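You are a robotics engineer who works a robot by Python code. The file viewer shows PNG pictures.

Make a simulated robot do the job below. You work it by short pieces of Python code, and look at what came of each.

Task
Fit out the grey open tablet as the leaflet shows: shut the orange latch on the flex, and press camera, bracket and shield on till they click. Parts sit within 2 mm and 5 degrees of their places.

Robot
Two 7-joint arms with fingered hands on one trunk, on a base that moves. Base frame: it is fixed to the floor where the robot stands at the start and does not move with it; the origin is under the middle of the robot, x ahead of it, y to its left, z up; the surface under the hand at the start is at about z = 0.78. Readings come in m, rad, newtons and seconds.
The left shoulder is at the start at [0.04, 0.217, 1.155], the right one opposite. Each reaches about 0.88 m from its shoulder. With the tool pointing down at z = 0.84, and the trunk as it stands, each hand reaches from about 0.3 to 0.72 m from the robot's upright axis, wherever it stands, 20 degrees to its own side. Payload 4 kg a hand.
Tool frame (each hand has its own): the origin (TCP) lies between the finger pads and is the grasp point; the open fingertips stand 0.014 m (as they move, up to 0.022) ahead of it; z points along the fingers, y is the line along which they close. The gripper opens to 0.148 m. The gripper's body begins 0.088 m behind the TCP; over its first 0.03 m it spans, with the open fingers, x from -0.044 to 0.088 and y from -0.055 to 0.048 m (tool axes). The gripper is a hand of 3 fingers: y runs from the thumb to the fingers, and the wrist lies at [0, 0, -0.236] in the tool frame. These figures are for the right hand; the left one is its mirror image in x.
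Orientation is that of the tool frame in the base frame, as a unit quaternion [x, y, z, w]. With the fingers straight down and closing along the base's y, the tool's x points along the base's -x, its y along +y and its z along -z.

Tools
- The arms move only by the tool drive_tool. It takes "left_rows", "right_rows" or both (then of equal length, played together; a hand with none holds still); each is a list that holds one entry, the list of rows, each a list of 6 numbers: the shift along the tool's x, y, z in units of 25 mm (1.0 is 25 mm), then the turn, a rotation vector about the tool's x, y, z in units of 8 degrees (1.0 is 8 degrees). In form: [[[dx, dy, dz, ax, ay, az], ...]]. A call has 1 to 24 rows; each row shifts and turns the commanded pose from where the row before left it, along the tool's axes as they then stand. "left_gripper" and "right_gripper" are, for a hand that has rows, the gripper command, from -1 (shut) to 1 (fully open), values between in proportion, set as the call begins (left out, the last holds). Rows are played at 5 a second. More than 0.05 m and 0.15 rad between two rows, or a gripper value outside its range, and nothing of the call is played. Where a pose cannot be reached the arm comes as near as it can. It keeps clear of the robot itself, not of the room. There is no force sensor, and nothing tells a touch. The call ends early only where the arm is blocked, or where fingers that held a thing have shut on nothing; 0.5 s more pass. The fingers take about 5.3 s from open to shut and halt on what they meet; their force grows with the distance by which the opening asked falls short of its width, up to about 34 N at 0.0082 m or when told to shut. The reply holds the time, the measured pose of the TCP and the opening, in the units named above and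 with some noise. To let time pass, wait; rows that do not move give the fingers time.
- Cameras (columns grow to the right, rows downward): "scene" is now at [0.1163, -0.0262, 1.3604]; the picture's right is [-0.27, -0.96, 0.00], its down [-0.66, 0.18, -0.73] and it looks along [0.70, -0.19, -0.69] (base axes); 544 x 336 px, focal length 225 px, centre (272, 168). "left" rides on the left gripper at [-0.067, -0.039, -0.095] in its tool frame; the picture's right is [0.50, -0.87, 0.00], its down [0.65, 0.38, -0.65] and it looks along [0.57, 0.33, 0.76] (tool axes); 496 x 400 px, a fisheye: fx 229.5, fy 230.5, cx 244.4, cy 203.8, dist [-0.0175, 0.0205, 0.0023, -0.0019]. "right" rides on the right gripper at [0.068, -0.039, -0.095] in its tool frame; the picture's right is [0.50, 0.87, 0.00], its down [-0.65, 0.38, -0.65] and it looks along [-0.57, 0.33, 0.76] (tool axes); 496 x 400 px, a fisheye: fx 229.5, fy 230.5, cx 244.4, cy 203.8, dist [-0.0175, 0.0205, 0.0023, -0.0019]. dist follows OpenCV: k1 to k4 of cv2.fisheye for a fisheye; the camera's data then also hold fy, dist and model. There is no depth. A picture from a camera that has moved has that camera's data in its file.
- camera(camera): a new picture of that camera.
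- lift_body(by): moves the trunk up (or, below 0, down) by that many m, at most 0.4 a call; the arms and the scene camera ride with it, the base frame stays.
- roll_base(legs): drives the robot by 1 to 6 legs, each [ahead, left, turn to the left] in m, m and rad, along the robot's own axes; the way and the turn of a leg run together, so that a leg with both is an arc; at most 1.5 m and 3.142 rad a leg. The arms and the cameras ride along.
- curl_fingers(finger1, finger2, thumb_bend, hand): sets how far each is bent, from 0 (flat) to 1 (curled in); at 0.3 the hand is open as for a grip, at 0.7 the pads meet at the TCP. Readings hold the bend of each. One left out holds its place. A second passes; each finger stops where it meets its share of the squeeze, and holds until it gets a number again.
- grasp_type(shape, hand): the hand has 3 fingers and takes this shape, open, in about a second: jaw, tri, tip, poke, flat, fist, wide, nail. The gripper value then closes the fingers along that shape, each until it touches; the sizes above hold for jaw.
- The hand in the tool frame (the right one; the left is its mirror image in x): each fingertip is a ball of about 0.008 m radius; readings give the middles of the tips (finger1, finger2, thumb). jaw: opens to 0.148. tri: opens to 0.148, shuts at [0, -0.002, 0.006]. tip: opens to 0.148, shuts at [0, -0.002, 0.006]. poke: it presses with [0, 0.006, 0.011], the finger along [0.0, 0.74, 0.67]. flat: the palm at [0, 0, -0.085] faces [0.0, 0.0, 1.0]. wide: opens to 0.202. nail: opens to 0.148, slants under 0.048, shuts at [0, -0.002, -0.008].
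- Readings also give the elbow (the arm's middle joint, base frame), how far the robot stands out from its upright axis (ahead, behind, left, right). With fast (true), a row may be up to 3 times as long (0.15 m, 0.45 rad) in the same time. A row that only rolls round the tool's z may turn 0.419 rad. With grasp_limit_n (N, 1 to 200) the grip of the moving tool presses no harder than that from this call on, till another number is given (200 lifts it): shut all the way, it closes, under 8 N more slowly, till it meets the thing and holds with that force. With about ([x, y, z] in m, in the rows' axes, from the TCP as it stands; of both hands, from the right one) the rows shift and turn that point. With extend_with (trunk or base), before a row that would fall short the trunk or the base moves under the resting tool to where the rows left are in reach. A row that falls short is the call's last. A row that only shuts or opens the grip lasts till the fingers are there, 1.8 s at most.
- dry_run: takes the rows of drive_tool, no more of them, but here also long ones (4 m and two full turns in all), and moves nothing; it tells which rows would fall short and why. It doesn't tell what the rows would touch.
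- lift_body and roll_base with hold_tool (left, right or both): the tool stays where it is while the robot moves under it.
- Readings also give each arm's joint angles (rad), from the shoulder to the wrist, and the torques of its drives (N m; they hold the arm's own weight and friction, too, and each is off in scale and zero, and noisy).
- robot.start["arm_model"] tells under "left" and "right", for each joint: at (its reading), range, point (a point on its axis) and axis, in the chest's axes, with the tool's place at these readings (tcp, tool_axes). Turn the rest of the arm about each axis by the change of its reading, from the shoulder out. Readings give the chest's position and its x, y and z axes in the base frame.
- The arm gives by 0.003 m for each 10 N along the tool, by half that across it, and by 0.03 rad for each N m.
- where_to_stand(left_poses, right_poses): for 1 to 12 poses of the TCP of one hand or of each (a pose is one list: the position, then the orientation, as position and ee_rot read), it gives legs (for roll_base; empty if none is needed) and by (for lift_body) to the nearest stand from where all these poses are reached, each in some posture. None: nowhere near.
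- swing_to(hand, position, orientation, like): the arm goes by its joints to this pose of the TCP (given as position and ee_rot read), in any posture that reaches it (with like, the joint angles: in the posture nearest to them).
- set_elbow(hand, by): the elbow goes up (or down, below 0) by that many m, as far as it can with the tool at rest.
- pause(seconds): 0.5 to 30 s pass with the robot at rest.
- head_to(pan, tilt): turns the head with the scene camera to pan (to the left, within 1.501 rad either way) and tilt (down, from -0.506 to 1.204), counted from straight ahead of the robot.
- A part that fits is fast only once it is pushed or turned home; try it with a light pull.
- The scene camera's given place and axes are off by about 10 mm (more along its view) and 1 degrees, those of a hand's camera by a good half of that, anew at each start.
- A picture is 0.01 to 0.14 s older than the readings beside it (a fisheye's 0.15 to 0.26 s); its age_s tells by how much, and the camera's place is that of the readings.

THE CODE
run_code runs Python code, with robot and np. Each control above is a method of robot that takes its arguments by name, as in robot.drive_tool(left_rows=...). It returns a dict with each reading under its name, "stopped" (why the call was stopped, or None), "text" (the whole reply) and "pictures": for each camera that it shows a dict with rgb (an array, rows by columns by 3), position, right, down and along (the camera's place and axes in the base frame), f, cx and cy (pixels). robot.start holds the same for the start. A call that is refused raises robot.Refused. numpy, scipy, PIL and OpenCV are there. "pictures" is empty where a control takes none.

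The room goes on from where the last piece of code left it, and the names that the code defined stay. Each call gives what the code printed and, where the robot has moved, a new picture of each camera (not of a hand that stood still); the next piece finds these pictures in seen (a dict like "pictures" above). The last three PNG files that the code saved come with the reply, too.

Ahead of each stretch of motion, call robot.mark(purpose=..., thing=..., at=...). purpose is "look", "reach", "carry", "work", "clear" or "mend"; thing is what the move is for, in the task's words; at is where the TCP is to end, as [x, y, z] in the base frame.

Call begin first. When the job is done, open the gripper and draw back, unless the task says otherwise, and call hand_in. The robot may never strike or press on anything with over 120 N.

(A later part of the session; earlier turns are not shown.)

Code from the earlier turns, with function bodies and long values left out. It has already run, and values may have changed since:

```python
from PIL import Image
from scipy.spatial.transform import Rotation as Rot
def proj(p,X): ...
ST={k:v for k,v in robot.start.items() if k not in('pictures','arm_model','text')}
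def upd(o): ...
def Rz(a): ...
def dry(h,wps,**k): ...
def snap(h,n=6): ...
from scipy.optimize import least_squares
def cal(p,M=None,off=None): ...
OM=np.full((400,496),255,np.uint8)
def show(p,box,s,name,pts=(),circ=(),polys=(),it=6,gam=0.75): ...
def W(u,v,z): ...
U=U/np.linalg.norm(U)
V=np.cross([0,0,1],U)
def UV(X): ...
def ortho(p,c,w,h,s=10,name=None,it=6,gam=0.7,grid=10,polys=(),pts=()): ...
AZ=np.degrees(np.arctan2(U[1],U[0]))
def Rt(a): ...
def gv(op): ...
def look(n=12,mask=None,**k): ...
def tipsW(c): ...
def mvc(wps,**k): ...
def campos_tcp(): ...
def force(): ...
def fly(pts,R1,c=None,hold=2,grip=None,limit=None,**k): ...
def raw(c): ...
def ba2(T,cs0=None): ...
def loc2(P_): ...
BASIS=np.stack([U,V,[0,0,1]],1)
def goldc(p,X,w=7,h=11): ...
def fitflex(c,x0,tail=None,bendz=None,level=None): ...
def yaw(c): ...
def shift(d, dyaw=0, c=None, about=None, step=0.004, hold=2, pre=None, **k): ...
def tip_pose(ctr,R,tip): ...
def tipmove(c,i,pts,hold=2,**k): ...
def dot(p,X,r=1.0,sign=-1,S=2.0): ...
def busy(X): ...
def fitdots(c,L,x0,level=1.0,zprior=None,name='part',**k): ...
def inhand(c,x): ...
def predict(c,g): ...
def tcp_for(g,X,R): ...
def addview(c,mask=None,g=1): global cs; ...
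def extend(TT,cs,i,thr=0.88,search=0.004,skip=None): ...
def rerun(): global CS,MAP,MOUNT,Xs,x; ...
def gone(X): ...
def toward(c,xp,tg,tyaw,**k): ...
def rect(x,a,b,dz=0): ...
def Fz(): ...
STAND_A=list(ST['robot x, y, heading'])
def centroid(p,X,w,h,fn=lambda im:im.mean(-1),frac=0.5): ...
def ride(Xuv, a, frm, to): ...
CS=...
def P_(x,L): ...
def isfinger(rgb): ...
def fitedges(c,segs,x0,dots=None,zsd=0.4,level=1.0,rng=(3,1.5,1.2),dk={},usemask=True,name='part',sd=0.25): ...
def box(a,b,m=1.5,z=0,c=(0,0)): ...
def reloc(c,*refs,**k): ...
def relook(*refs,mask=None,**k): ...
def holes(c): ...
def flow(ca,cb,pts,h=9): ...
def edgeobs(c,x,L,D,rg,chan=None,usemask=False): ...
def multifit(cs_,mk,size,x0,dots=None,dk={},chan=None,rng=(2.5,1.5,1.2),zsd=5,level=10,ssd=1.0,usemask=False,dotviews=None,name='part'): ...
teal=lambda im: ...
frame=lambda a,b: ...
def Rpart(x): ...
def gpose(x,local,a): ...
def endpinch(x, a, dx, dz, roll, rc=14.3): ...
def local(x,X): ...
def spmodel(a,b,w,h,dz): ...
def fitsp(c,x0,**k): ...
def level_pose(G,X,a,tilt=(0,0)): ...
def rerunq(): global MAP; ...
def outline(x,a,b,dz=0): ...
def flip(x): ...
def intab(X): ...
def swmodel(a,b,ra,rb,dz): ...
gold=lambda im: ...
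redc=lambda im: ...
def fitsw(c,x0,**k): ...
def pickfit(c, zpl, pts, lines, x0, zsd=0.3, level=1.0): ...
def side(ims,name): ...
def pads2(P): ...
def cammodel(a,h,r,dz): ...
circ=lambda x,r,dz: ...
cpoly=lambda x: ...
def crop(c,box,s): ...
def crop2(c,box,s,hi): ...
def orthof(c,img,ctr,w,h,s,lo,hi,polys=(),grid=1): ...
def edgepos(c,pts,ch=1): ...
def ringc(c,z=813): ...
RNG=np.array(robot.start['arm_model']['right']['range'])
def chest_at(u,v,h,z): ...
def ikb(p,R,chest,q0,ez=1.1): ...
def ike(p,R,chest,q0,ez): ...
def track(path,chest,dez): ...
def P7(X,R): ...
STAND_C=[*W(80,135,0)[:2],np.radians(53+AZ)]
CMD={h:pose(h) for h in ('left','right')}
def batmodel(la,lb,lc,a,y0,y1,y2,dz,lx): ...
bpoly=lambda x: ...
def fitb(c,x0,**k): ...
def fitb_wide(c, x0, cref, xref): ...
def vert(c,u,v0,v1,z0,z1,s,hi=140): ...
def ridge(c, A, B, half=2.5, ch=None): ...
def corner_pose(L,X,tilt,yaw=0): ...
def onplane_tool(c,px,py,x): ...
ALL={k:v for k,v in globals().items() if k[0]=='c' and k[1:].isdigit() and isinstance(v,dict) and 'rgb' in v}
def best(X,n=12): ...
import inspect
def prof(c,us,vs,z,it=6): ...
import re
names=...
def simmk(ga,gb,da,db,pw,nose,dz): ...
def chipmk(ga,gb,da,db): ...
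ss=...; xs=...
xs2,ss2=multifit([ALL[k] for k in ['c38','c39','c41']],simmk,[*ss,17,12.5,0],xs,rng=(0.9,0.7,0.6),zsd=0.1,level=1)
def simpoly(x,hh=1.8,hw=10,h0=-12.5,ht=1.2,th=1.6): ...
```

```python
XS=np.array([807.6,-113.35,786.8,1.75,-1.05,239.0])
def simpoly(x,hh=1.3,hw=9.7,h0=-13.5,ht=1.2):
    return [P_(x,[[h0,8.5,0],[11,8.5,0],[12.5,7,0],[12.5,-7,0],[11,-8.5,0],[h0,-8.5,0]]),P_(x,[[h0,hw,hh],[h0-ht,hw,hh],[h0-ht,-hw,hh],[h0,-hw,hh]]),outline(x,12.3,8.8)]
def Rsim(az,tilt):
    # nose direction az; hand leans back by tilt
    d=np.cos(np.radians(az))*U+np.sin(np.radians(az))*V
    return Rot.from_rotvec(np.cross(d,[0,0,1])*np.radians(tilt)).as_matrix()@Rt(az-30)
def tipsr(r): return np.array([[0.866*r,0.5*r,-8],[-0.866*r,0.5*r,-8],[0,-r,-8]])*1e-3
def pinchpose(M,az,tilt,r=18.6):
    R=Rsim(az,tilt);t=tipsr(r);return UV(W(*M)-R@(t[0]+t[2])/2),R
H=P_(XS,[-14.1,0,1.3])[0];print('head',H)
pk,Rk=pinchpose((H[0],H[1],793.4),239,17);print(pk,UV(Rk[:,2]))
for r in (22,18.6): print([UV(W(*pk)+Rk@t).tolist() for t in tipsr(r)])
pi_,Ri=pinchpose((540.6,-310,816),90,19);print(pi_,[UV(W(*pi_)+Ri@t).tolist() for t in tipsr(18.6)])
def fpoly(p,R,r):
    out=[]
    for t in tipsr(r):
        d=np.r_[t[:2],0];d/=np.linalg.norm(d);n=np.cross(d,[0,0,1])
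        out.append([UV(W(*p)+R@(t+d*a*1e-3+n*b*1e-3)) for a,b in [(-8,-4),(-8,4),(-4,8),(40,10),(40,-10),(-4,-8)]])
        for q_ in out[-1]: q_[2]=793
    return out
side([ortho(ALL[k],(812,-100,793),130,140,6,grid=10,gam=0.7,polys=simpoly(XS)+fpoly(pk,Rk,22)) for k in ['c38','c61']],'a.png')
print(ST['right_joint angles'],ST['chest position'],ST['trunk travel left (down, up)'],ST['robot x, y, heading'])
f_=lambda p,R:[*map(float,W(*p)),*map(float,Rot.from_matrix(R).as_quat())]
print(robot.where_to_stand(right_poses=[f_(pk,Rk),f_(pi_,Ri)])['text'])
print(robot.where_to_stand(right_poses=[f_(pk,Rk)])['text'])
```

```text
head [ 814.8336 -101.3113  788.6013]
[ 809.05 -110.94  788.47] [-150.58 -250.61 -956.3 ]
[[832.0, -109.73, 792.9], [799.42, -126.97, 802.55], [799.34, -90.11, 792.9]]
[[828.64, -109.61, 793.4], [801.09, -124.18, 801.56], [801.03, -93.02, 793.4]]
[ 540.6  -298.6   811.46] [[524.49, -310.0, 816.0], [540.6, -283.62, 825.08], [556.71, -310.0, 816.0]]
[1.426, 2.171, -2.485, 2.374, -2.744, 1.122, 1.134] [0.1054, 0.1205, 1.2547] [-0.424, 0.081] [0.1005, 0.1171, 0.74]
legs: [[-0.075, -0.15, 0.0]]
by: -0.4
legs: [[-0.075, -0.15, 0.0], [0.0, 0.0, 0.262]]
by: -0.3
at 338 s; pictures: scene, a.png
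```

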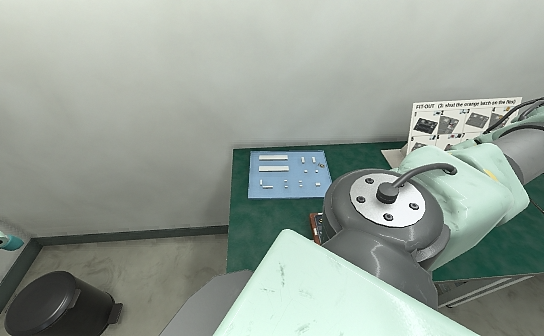

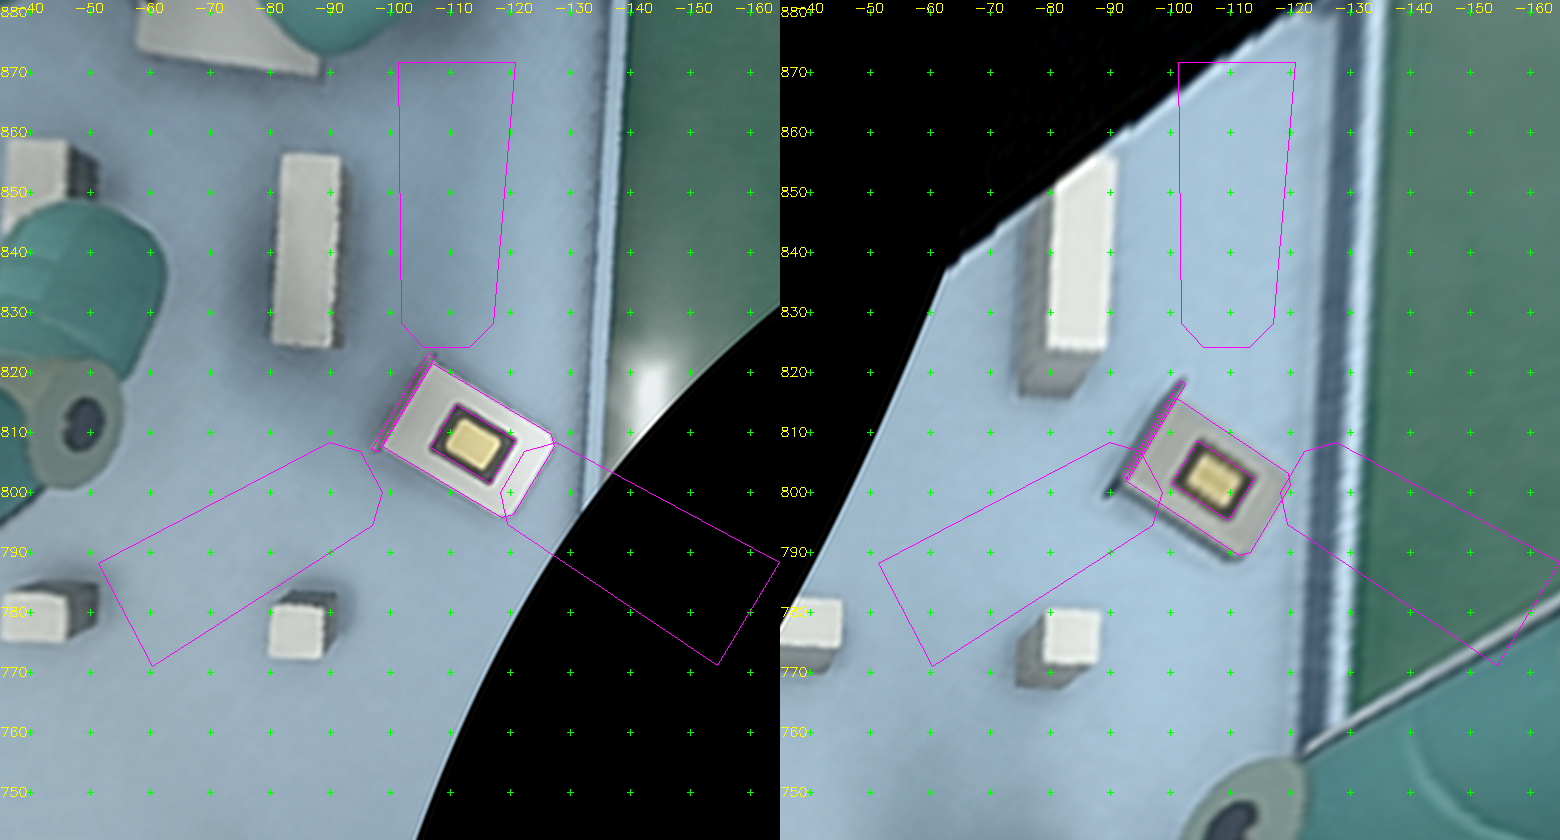

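```python
print(RNG, STAND_A, STAND_C, ST['stands out'])
print(UV(np.array([*STAND_A[:2],0])),np.degrees(STAND_A[2])-AZ)
q0=np.array(ST['right_joint angles'])
for k in ['c40','c24','c61','c94','c46','c56']: print(k,UV(ALL[k]['tcp'][0]),ALL[k]['st']['right_joint angles'],ALL[k]['st']['chest position'],UV(np.array([*ALL[k]['st']['robot x, y, heading'][:2],0])),round(np.degrees(ALL[k]['st']['robot x, y, heading'][2])-AZ,1),ALL[k]['st']['right_elbow'])
for z in (1.255,1.155,1.08,1.0):
    for tl in (0,7,12,17):
        p,R=pinchpose((H[0],H[1],793.4),239,tl)
        print(z,tl,*ikb(W(*p),R,chest_at(80,135,53,z),np.array([1.5,2.0,-2.4,1.0,-2.0,1.2,-1.0])))
```

```text
[[-1.1519  2.9671]
 [-0.4014  2.5656]
 [-2.5656  2.5656]
 [ 0.0349  2.5133]
 [-2.8623  2.8623]
 [-2.8623  2.8623]
 [-3.002   3.002 ]] [0.0945, 0.1311, 0.333] [np.float64(0.10358838120610564), np.float64(0.1178747100912598), np.float64(0.7390010024757109)] [0.54, 0.276, 0.406, 0.607]
[ 68.62 146.32   0.  ] 29.737856080061285
c40 [875.55 -71.53 786.63] [0.963, 1.415, -1.337, 0.85, -1.81, 1.461, 1.117] [0.1002, 0.0824, 1.1541] [78.85 97.36  0.  ] 55.1 [0.5777, -0.2518, 1.1156]
c24 [767.21 -63.16 785.37] [1.185, 1.077, -1.384, 1.196, -2.168, 1.623, 2.129] [0.0998, 0.1283, 1.1543] [ 68.62 146.32   0.  ] 29.7 [0.4785, -0.2933, 1.0856]
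c61 [689.64 -80.12 791.88] [0.857, 1.293, -1.14, 1.857, -2.62, 1.655, -1.269] [0.0994, 0.1293, 1.1558] [ 69.42 145.35   0.  ] 29.6 [0.4097, -0.3547, 1.0806]
c94 [754.78 131.23 787.28] [1.168, 0.559, -1.531, 0.827, -2.178, 1.499, -0.935] [0.0996, 0.1306, 1.2537] [ 69.42 145.35   0.  ] 29.5 [0.5397, -0.123, 1.1275]
c46 [ 480.4  -264.41  810.04] [0.913, 1.993, -1.628, 2.107, -1.967, 1.012, -0.141] [0.0954, 0.1332, 1.1531] [ 69.42 145.35   0.  ] 29.5 [0.2198, -0.4198, 1.2286]
c56 [ 482.39 -276.85  810.89] [0.922, 2.011, -1.639, 2.082, -1.939, 1.0, -0.175] [0.0977, 0.1301, 1.1548] [ 69.42 145.35   0.  ] 29.6 [0.2166, -0.4199, 1.2329]
1.255 0 [-0.17  1.12  0.2   0.97 -2.43  1.6  -2.26] 0.0
1.255 7 [-0.01  1.12  0.05  0.91 -2.56  1.72 -2.29] 0.0
1.255 12 [ 0.13  1.12 -0.07  0.84 -2.66  1.79 -2.32] 0.0
1.255 17 [ 0.27  1.1  -0.21  0.76 -2.74  1.86 -2.36] 0.0
1.155 0 [ 2.2   1.72 -2.52  1.2  -1.97  1.47 -2.06] 0.0
1.155 7 [ 2.02  1.59 -2.52  1.15 -1.85  1.45 -2.03] 0.0
1.155 12 [-0.1   1.44 -0.16  1.1  -2.24  1.76 -2.14] 0.0
1.155 17 [ 0.33  1.43 -0.61  1.04 -2.29  1.84 -2.17] 0.0
1.08 0 [ 1.06  1.73 -1.4   1.28 -1.84  1.52 -2.07] 0.0
1.08 7 [ 0.73  1.68 -1.08  1.23 -1.94  1.65 -2.09] 0.0
1.08 12 [ 0.2   1.65 -0.57  1.19 -1.99  1.73 -2.11] 0.0
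1.08 17 [ 2.24  1.55 -2.52  1.14 -2.22  1.94 -2.2 ] 0.0
1.0 0 [ 0.35  1.9  -0.82  1.29 -1.56  1.49 -2.12] 0.0
1.0 7 [ 0.13  1.88 -0.62  1.24 -1.65  1.61 -2.14] 0.0
1.0 12 [-0.05  1.88 -0.47  1.2  -1.7   1.69 -2.16] 0.0
1.0 17 [-0.24  1.9  -0.33  1.16 -1.73  1.75 -2.18] 0.0
at 338 s; pictures: none, as the robot has not moved
```

```python
print(UV(CMD['right'][0]))
for tl in (0,7,12,17):
    p,R=pinchpose((H[0],H[1],793.4),239,tl)
    print('--',tl)
    dry('right',[(W(490,-137,850),CMD['right'][1]),(W(650,-125,850),Rt(150)),(W(p[0],p[1],820),R),(W(*p),R)],step=0.049,astep=0.149)
    print(robot.where_to_stand(right_poses=[f_(p,R)])['text'])
```

```text
[ 465.95 -135.76  824.64]
-- 0
17 every row is in reach
right fingertips at the last pose, as now bent (base frame): [[0.814, -0.264, 0.781], [0.75, -0.283, 0.782], [0.764, -0.221, 0.781]]
legs: [[-0.075, -0.075, 0.0], [0.0, 0.0, 0.262]]
by: -0.2
-- 7
17 every row is in reach
right fingertips at the last pose, as now bent (base frame): [[0.812, -0.266, 0.78], [0.75, -0.284, 0.788], [0.763, -0.222, 0.78]]
legs: [[-0.075, -0.075, 0.0], [0.0, 0.0, 0.262]]
by: -0.2
-- 12
18 every row is in reach
right fingertips at the last pose, as now bent (base frame): [[0.811, -0.267, 0.779], [0.749, -0.285, 0.792], [0.762, -0.223, 0.779]]
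legs: [[-0.075, -0.15, 0.0]]
by: -0.4
-- 17
18 every row is in reach
right fingertips at the last pose, as now bent (base frame): [[0.811, -0.268, 0.779], [0.749, -0.285, 0.796], [0.761, -0.224, 0.779]]
legs: [[-0.075, -0.15, 0.0], [0.0, 0.0, 0.262]]
by: -0.3
at 338 s; pictures: scene
```

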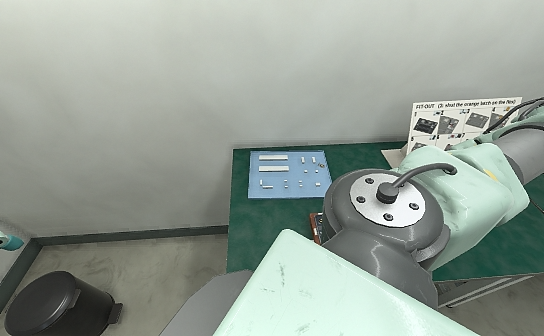

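```python
p,R=pinchpose((H[0],H[1],793.4),239,17)
p2,R2=pinchpose((540.6,-308,816),90,19)
dry('right',[(W(490,-137,850),CMD['right'][1]),(W(650,-125,850),Rt(150)),(W(*p),R),(W(700,-200,840),Rsim(170,18)),(W(p2[0],p2[1]-10,835),R2),(W(*p2),R2),(W(p2[0]+15,p2[1]+30,p2[2]),R2)],step=0.049,astep=0.149)
ks=[('CS1',CS[1]),('CS2',CS[2]),('CS17',CS[17]),('CS10',CS[10])]
side([ortho(c,(535,-280,810),50,100,9,grid=5,gam=0.7) for k,c in ks],'a.png')
ks=[('c21',ALL['c21']),('CS14',CS[14]),('c58',ALL['c58']),('c124',ALL['c124'])]
side([ortho(c,(535,-280,810),50,100,9,grid=5,gam=0.7) for k,c in ks],'b.png')
```

```text
13 every row is in reach
right fingertips at the last pose, as now bent (base frame): [[0.462, -0.374, 0.8], [0.506, -0.329, 0.82], [0.527, -0.386, 0.801]]
at 338 s; pictures: scene, a.png, b.png
```

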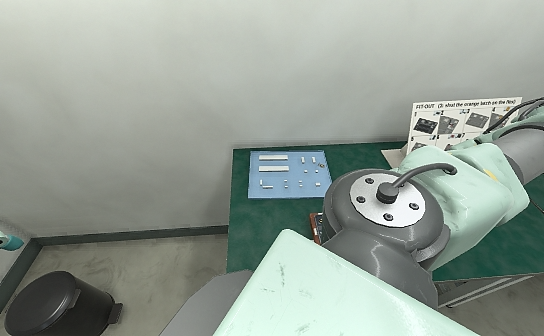

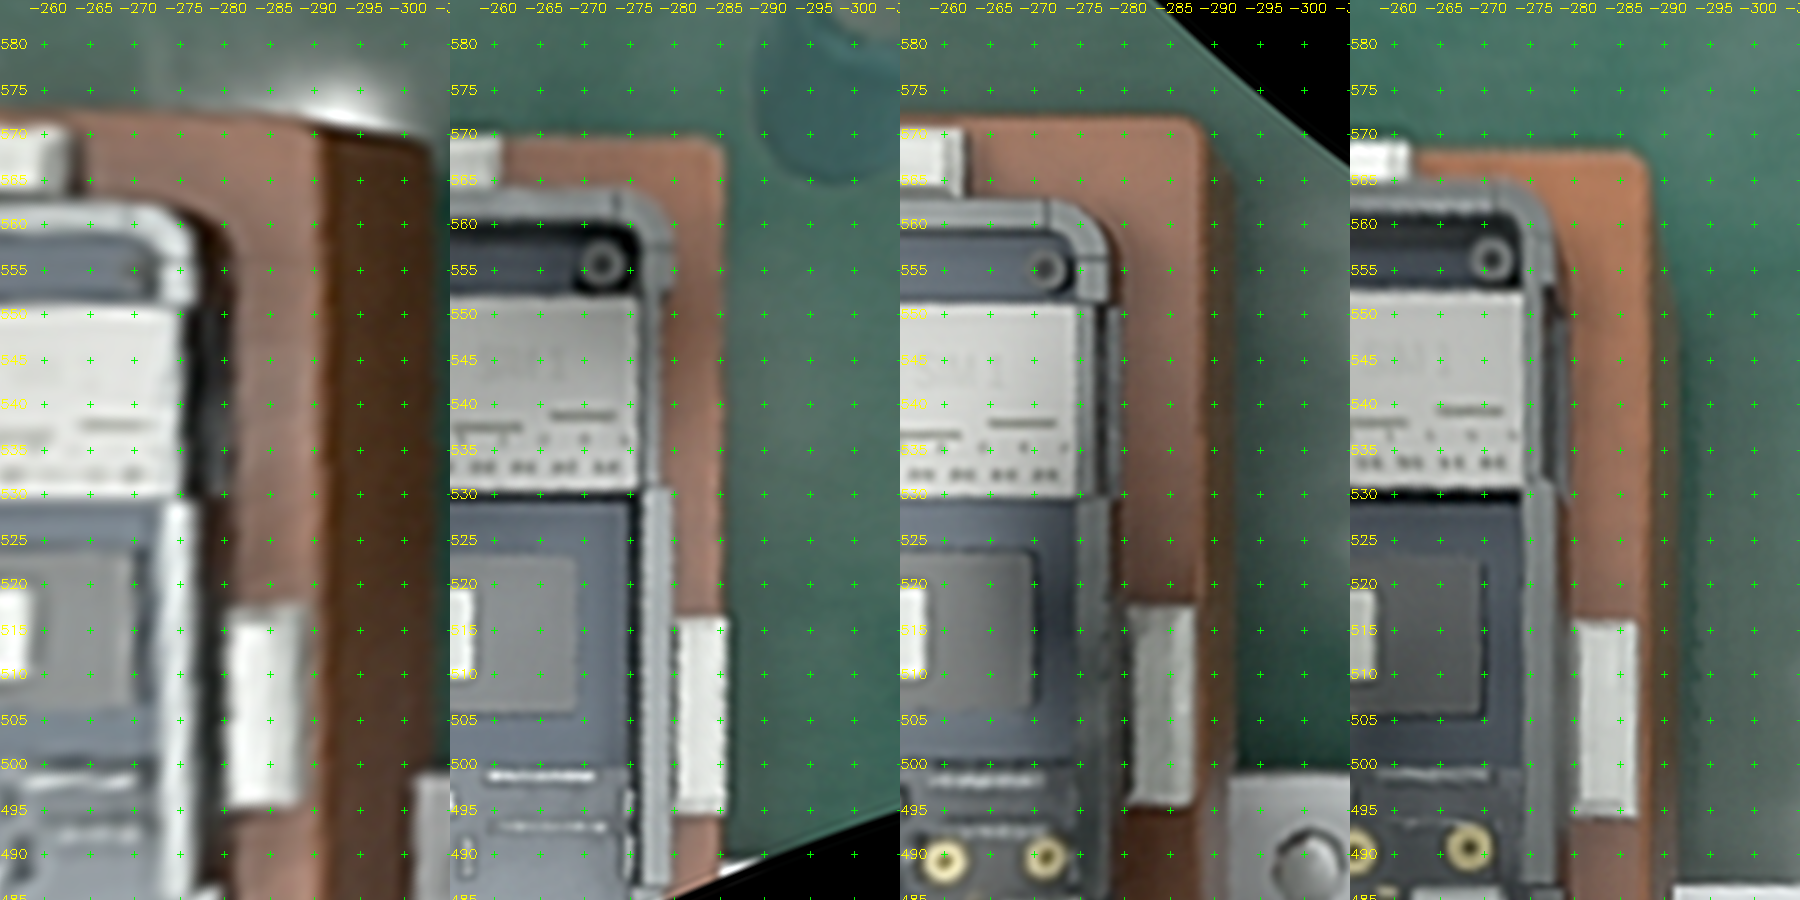

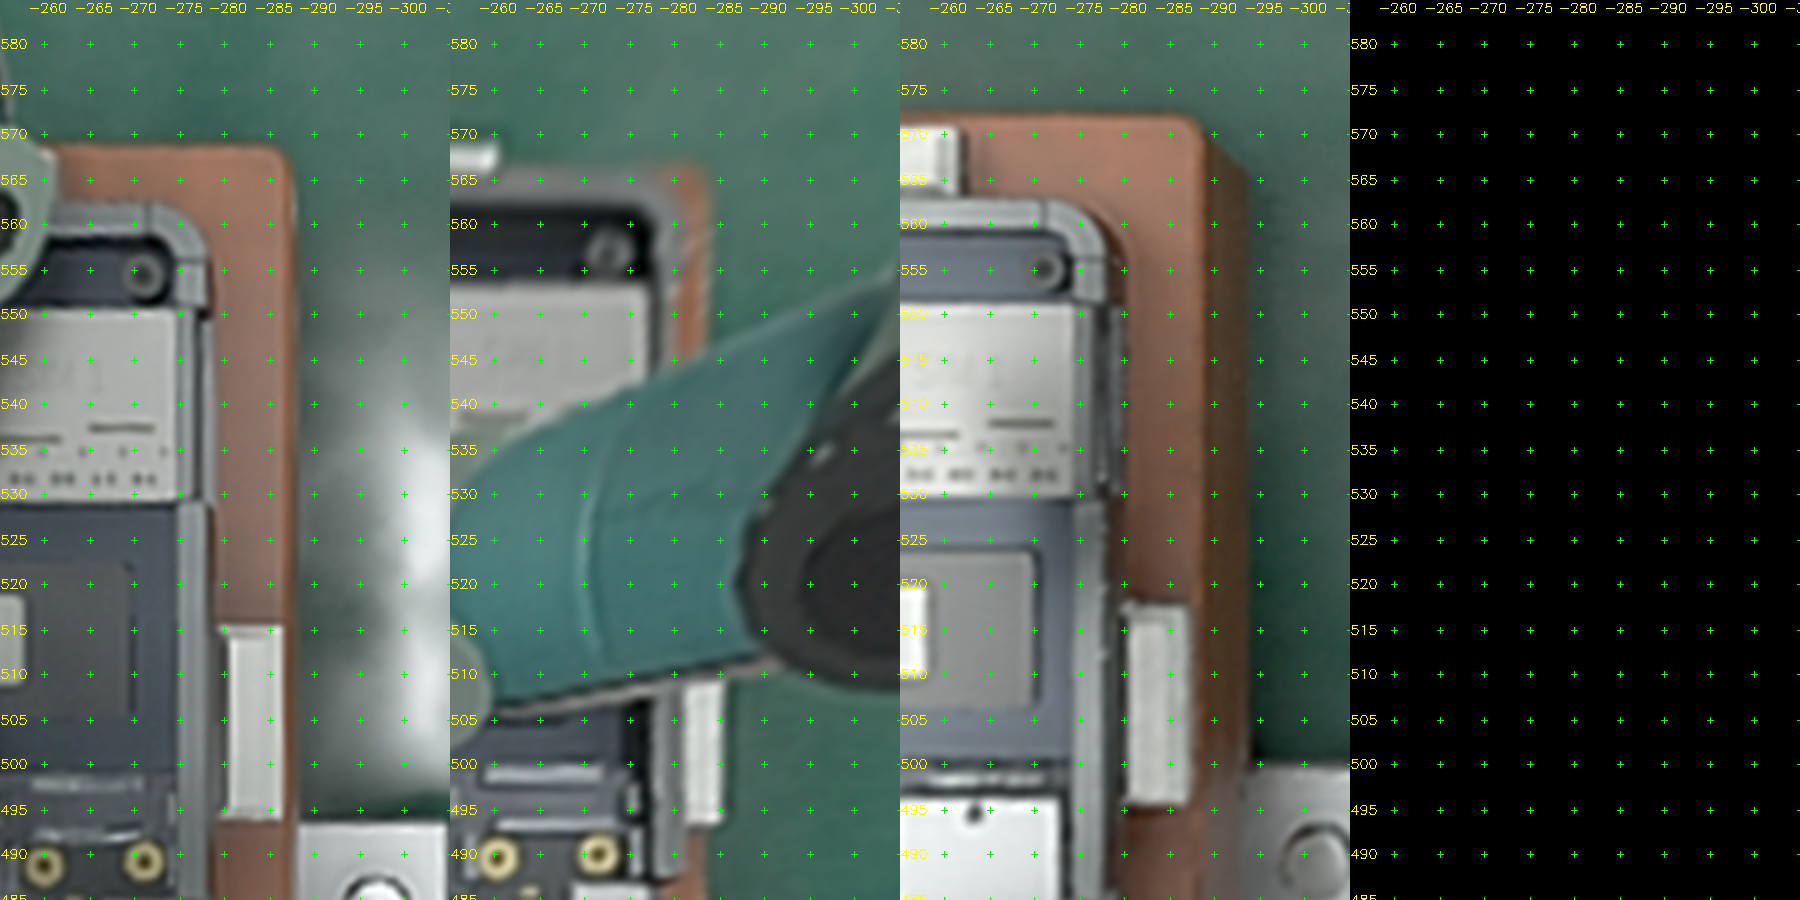

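```python
robot.mark(purpose='clear',thing='battery',at=[float(v) for v in W(480,-136,850)])
o=dry('right',[(W(480,-136,850),Rt(90))],step=0.01,astep=0.05)
assert 'every row' in o['text']
fly([(480,-136,850)],Rt(90),vmax=0.012,hold=0)
pk,Rk=pinchpose((H[0],H[1],793.4),239,17)
robot.mark(purpose='reach',thing='SIM tray',at=[float(v) for v in W(*pk)])
upd(robot.grasp_type(shape='nail',hand='right'))
fly([(pk[0]-25,pk[1]-2,845),(pk[0],pk[1],pk[2]+13)],Rk,grip=gv(0.028),limit=200,vmax=0.025,wmax=0.14,rad=0.03,rot=(0,0.92),hold=2)
c148=look(mask=OM);ALL['c148']=c148
print(np.round(c148['tips']*1e3,1).tolist(),[UV(t).tolist() for t in tipsW(c148)])
show(c148,(150,90,350,290),5,'a.png',circ=[(X,0.008) for X in tipsW(c148)],polys=[[W(*X) for X in pl] for pl in simpoly(XS)]);
```

```text
3 every row is in reach
right fingertips at the last pose, as now bent (base frame): [[0.422, -0.251, 0.844], [0.436, -0.187, 0.845], [0.484, -0.229, 0.844]]
t 339.6 uvz [ 479.73 -136.02  849.9 ] err [-0.27 -0.02 -0.1 ] deg [-0.4  -0.12 -0.05] open 0.06 q [1.312, 2.243, -2.306, 2.349, -2.487, 0.965, 0.983] tau [-7.15, 3.78, 4.27, 2.51, 0.13, 0.01, -0.1]
t 347.2 uvz [ 809.54 -110.68  802.8 ] err [0.49 0.26 1.33] deg [-0.27 -0.17 -0.02] open 0.0279 q [0.901, 1.33, -1.616, 0.841, -1.792, 1.408, -2.058] tau [6.18, 11.39, 4.01, -1.72, -0.02, 0.15, -0.08]
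loc n 3 med 0.23 corr [0.14 0.6  0.04] [-0.29  0.24 -1.8 ] sd [0.43 0.42 0.51] TCP [ 809.68 -110.09  802.84] yaw -152.33 zaxis [-148.56 -255.07]
[[19.5, 11.1, -9.4], [-19.2, 10.6, -8.1], [0.0, -22.2, -7.9]] [[833.26, -108.43, 808.57], [799.66, -125.72, 817.05], [799.89, -89.06, 807.02]]
at 347 s; pictures: scene, right, a.png
```

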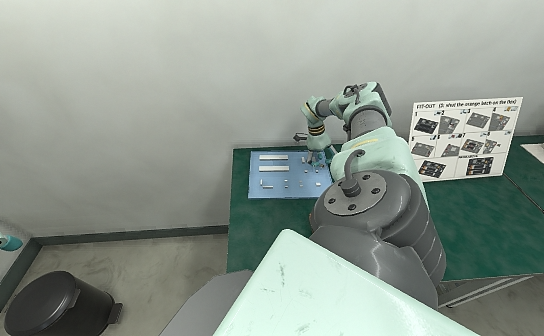

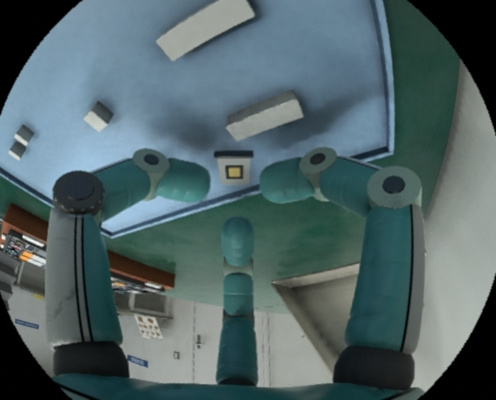

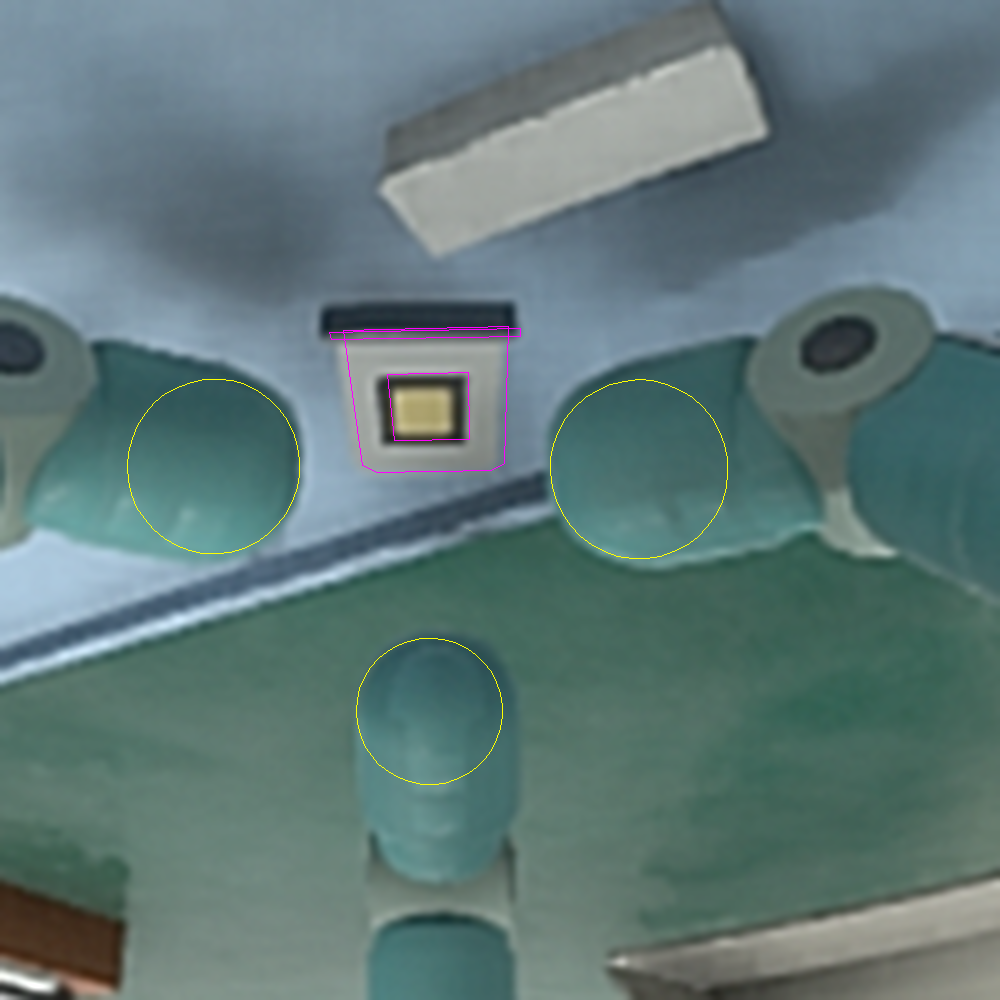

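```python
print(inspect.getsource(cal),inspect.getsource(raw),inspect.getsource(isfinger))
xpA,spA=multifit([ALL[k] for k in ['c38','c39','c41','c23','c26','c59','c61']],lambda a,b:box(a,b,2),[32,10],[840.5,-86,793.1,0,0,-3],rng=(1.5,0.9,0.7),level=0.1)
def LD(E,ds=0.7):
    L=[];D=[]
    for a,b in E:
        a=np.array(a,float);b=np.array(b,float);n=max(2,int(np.linalg.norm(b-a)/ds));L+=[a+(b-a)*t for t in np.linspace(0,1,n)];D+=[(b-a)/np.linalg.norm(b-a)]*n
    return np.array(L),np.array(D)
def eloc(c,objs,rng=(1.5,0.9,0.7),sd=(1,1,1,3,3,4),verbose=True):
    # hand pose from straight edges of things whose place is known
    p=dict(c);p0,R0=c.get('read',c['tcp']);e=np.r_[c['tcp'][0]-p0,Rot.from_matrix(c['tcp'][1]@R0.T).as_rotvec()]
    def mk(e):
        q_=dict(p);q_['tcp']=(p0+e[:3],Rot.from_rotvec(e[3:]).as_matrix()@R0);return cal(q_)
    for rg in rng:
        cc=mk(e);ob=[]
        for x,E in objs:
            L,D=LD(E);ok,Ei,n=edgeobs(cc,x,L,D,rg);ob.append((P_(x,L)[ok]@BASIS.T*1e-3,Ei[ok],n[ok]))
        def f(e):
            cc=mk(e);r=np.concatenate([np.sum((proj(cc,X)-Ei)*n,1)/0.4 for X,Ei,n in ob])
            return np.r_[np.sign(r)*np.sqrt(2*np.log1p(r**2*2))/2,e*1e3/np.array(sd)]
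        r=least_squares(f,e,x_scale=1e-3);e=r.x
    cc=mk(e);cc['read']=(p0,R0);cc['e']=e
    if verbose: print('eloc corr',UV(e[:3]),UV(e[3:]),'sd',np.round(np.sqrt(np.diag(np.linalg.inv(r.jac.T@r.jac)))[:3]*1e3,2),'TCP',UV(cc['tcp'][0]),'med px',[round(float(np.median(np.abs(np.sum((proj(cc,X)-Ei)*n,1)))),2) for X,Ei,n in ob])
    return cc
SIME=chipmk(8.26,6.2,12.85,9.85)+[([-9,8.6,-.1],[9,8.6,-.1]),([-9,-8.6,-.1],[9,-8.6,-.1])]
c148b=eloc(c148,[(XS,SIME),(xpA,box(*spA,2))],rng=(1.8,1.2,0.8,0.7))
def headpoly(x,z0=-2.2,z1=1.3,hw=9.7,h=-14.7): return [P_(x,[[h,hw,z0],[h,hw,z1],[h,-hw,z1],[h,-hw,z0]])]
show(c148b,(200,85,310,195),9,'a.png',polys=[[W(*X) for X in pl] for pl in simpoly(XS)+headpoly(XS)+[outline(xpA,*spA)]]);
Image.fromarray(crop2(c148,(208,143,262,190),18,220)).save('b.png')
```

```text
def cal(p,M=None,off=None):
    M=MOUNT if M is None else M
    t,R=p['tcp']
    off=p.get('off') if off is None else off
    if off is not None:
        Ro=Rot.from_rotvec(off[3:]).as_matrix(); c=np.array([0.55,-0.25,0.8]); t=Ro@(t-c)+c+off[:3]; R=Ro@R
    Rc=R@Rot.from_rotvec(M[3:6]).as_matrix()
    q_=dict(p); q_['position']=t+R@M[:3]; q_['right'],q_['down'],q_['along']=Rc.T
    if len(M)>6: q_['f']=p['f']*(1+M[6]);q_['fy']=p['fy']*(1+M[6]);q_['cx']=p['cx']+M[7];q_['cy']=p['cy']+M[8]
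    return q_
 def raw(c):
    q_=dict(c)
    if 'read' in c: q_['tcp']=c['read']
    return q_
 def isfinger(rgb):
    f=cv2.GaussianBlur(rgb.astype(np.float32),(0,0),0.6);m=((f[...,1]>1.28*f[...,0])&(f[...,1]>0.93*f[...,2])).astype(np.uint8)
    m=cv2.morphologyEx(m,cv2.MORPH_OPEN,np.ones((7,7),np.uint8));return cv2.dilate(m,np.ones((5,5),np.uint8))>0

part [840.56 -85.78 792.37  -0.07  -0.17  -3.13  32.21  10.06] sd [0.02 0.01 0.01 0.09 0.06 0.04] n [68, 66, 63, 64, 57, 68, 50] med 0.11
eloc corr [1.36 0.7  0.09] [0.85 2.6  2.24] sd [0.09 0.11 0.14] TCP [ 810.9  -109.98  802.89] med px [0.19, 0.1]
at 347 s; pictures: a.png, b.png
```

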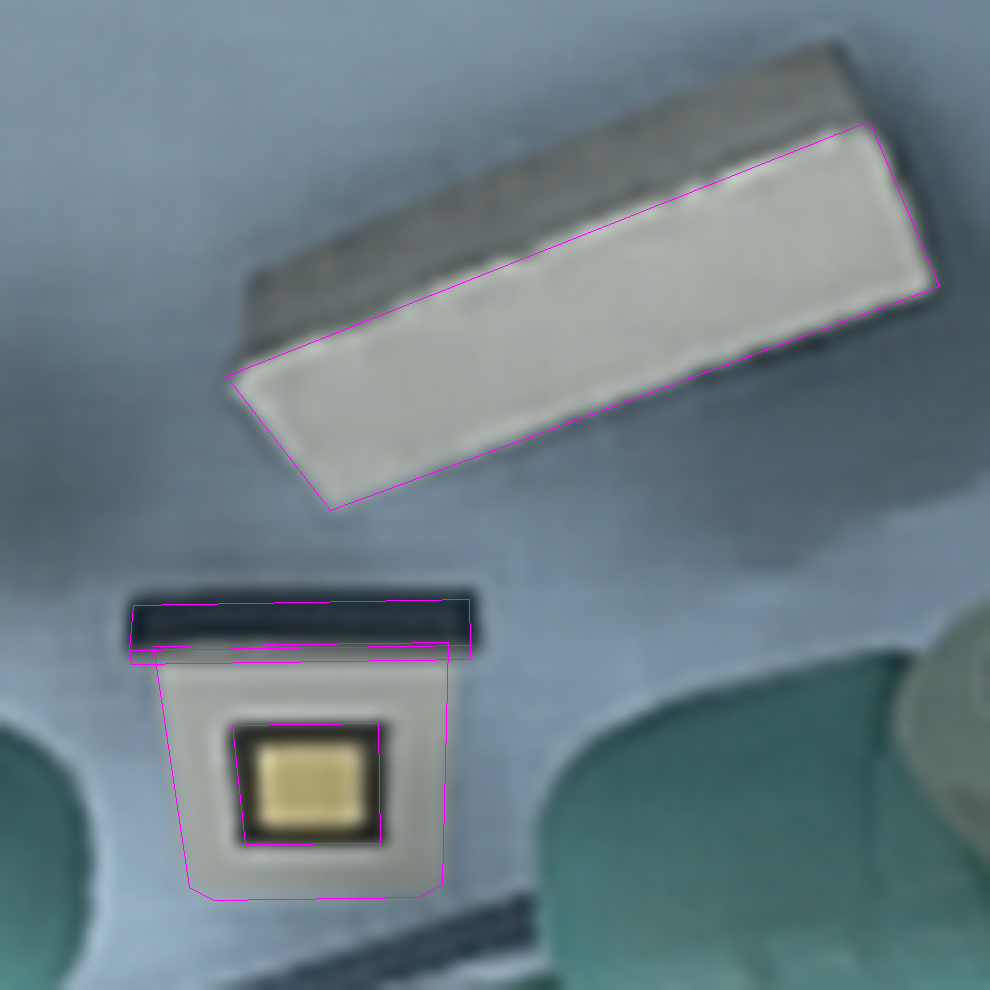

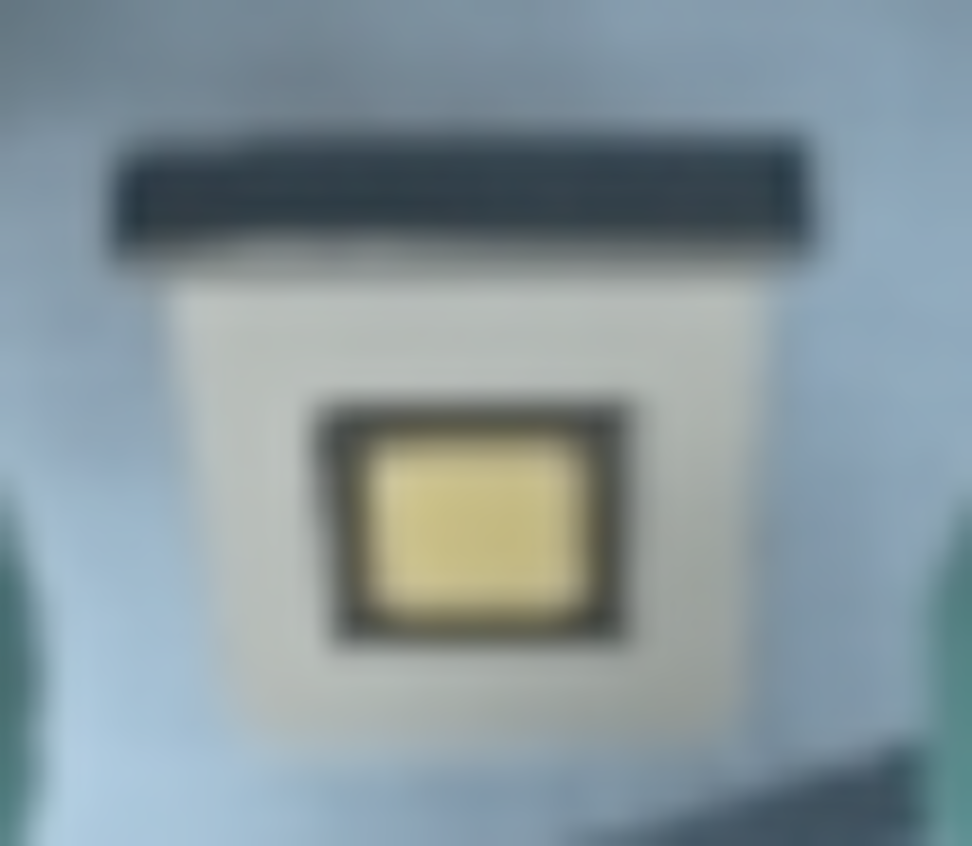

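```python
ALL['c148']=c148b
pk,Rk=pinchpose((H[0],H[1],793.1),239,17)
fly([tuple(pk)],Rk,c=c148b,vmax=0.005,hold=2)
p=snap('right',12);p['mask']=OM;p['read']=p['tcp'];p['tcp']=(p['tcp'][0]+c148b['e'][:3],p['tcp'][1])
c149=eloc(p,[(XS,SIME),(xpA,box(*spA,2))],rng=(1.8,1.2,0.8,0.7));ALL['c149']=c149
def tipsin(c,x):
    Rp=Rot.from_rotvec(np.r_[x[3:5],0],degrees=True).as_matrix()@Rz(x[5]);return [np.round(Rp.T@(UV(t)-x[:3]),1).tolist() for t in tipsW(c)]
print(pk,np.round(c149['tips']*1e3,1).tolist(),tipsin(c149,XS))
show(c149,(170,110,320,260),6,'a.png',circ=[(X,0.008) for X in tipsW(c149)],polys=[[W(*X) for X in pl] for pl in simpoly(XS)+headpoly(XS)+[outline(xpA,*spA)]]);
```

```text
t 348.7 uvz [ 806.99 -110.14  789.1 ] err [-2.06  0.8   0.93] deg [ 0.22 -0.12  0.03] open 0.0279 q [0.859, 1.304, -1.606, 0.796, -1.747, 1.374, -2.075] tau [6.53, 12.01, 3.86, -1.83, -0.04, 0.15, -0.11]
eloc corr [-0.25 -1.35 -1.63] [ 3.35 -2.7  -3.31] sd [0.16 0.17 0.18] TCP [ 806.75 -111.49  787.47] med px [0.09, 0.18]
[ 809.05 -110.94  788.17] [[19.5, 11.1, -9.4], [-19.2, 10.6, -8.1], [0.0, -22.2, -7.9]] [[-14.9, 17.7, 5.9], [17.0, -2.2, 15.3], [-14.3, -20.9, 4.6]]
at 349 s; pictures: scene, right, a.png
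```

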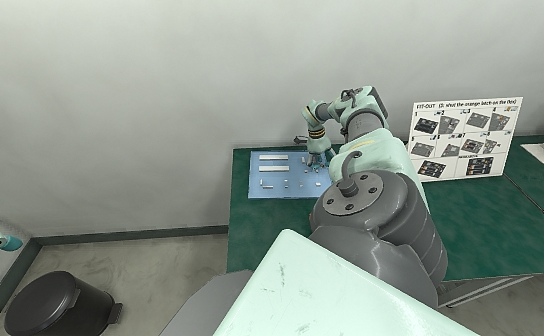

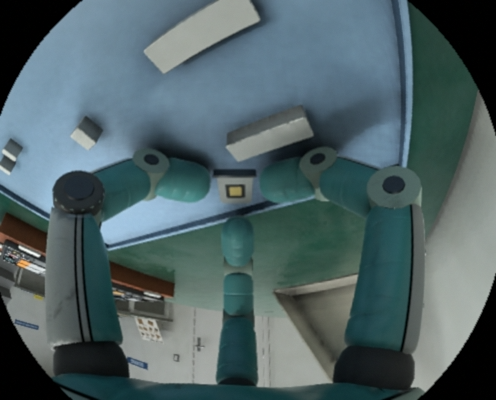

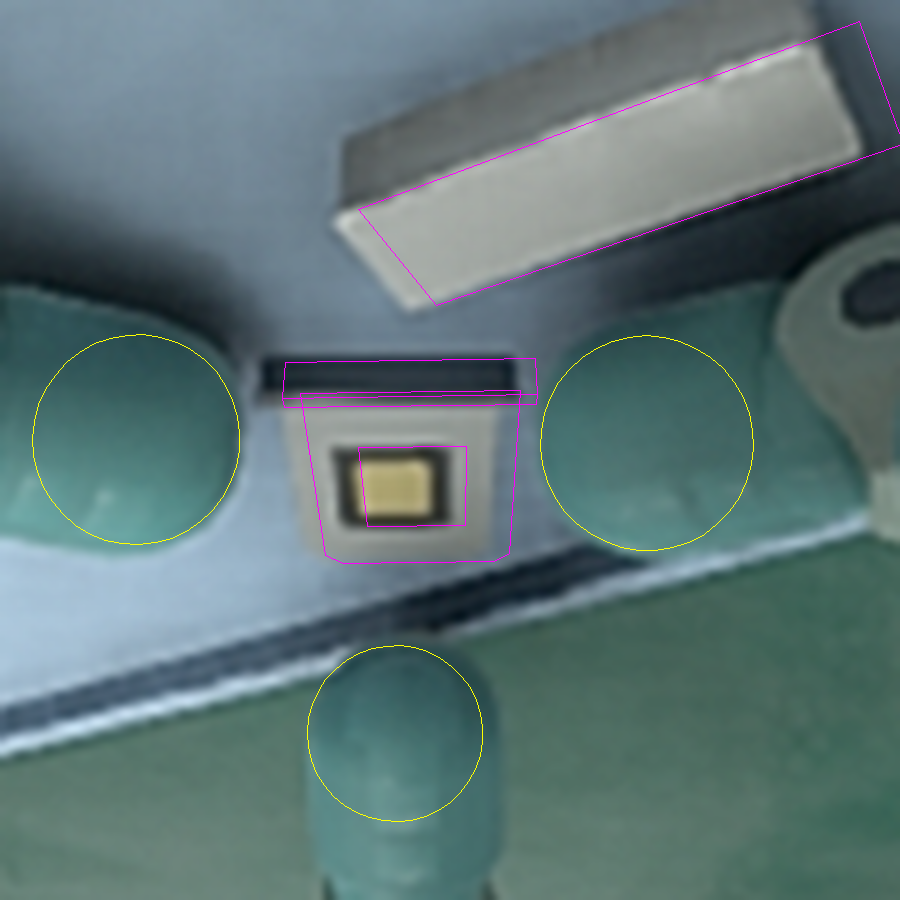

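```python
p['tcp']=(CMD['right'][0].copy(),p['read'][1])
c149=eloc(p,[(XS,SIME),(xpA,box(*spA,2))],rng=(1.5,1.2,0.8,0.7),sd=(2,2,2,3,3,4));ALL['c149']=c149
print(pk,tipsin(c149,XS),[UV(t).tolist() for t in tipsW(c149)])
show(c149,(170,110,320,260),6,'a.png',circ=[(X,0.008) for X in tipsW(c149)],polys=[[W(*X) for X in pl] for pl in simpoly(XS)+headpoly(XS)+[outline(xpA,*spA)]]);
```

```text
eloc corr [ 2.27 -0.86 -0.53] [ 0.47  2.72 -1.88] sd [0.11 0.12 0.12] TCP [ 809.27 -111.    788.57] med px [0.1, 0.11]
[ 809.05 -110.94  788.17] [[-16.7, 19.6, 6.8], [15.2, -0.2, 16.4], [-16.0, -19.0, 5.6]] [[832.87, -109.38, 794.23], [799.32, -126.78, 802.66], [799.48, -90.03, 792.97]]
at 349 s; pictures: a.png
```

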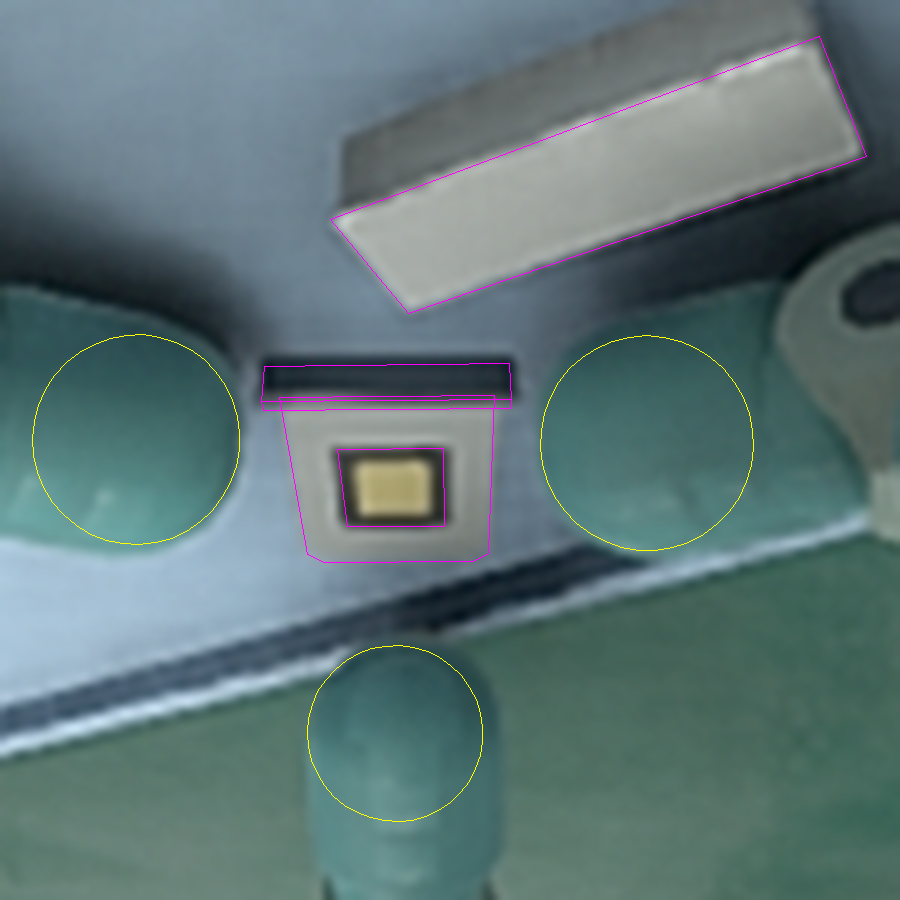

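```python
shift((-0.4,-0.25,-1.0),grip=gv(0.016),limit=5,hold=7)
p=snap('right',12);p['mask']=OM;p['read']=p['tcp'];p['tcp']=(CMD['right'][0]+[0,0,0.0005],p['tcp'][1])
c150=eloc(p,[(xpA,box(*spA,2))],rng=(1.5,1.2,0.8,0.7),sd=(2,2,2,2,2,3));ALL['c150']=c150
print(np.round(c150['tips']*1e3,1).tolist(),tipsin(c150,XS),[UV(t).tolist() for t in tipsW(c150)])
show(c150,(170,110,320,260),6,'a.png',circ=[(X,0.008) for X in tipsW(c150)],polys=[[W(*X) for X in pl] for pl in simpoly(XS)+headpoly(XS)+[outline(xpA,*spA)]]);
```

```text
t 350.4 uvz [ 807.37 -111.6   787.7 ] err [-1.28 -0.41  0.53] deg [ 0.22 -0.12  0.03] open 0.0195 q [0.853, 1.3, -1.606, 0.791, -1.742, 1.37, -2.077] tau [6.54, 12.17, 3.67, -1.46, -0.07, 0.14, -0.04]
eloc corr [ 1.72 -0.22 -0.86] [1.01 1.08 1.79] sd [0.1  0.16 0.17] TCP [ 809.09 -111.82  786.84] med px [0.1]
[[14.5, 10.5, -8.5], [-11.1, 6.1, -10.5], [-0.3, -18.7, -8.5]] [[-11.8, 16.8, 5.6], [6.5, 0.3, 14.0], [-13.4, -15.9, 5.1]] [[827.97, -112.1, 792.85], [804.21, -119.51, 800.54], [800.79, -93.87, 792.39]]
at 350 s; pictures: scene, right, a.png
```

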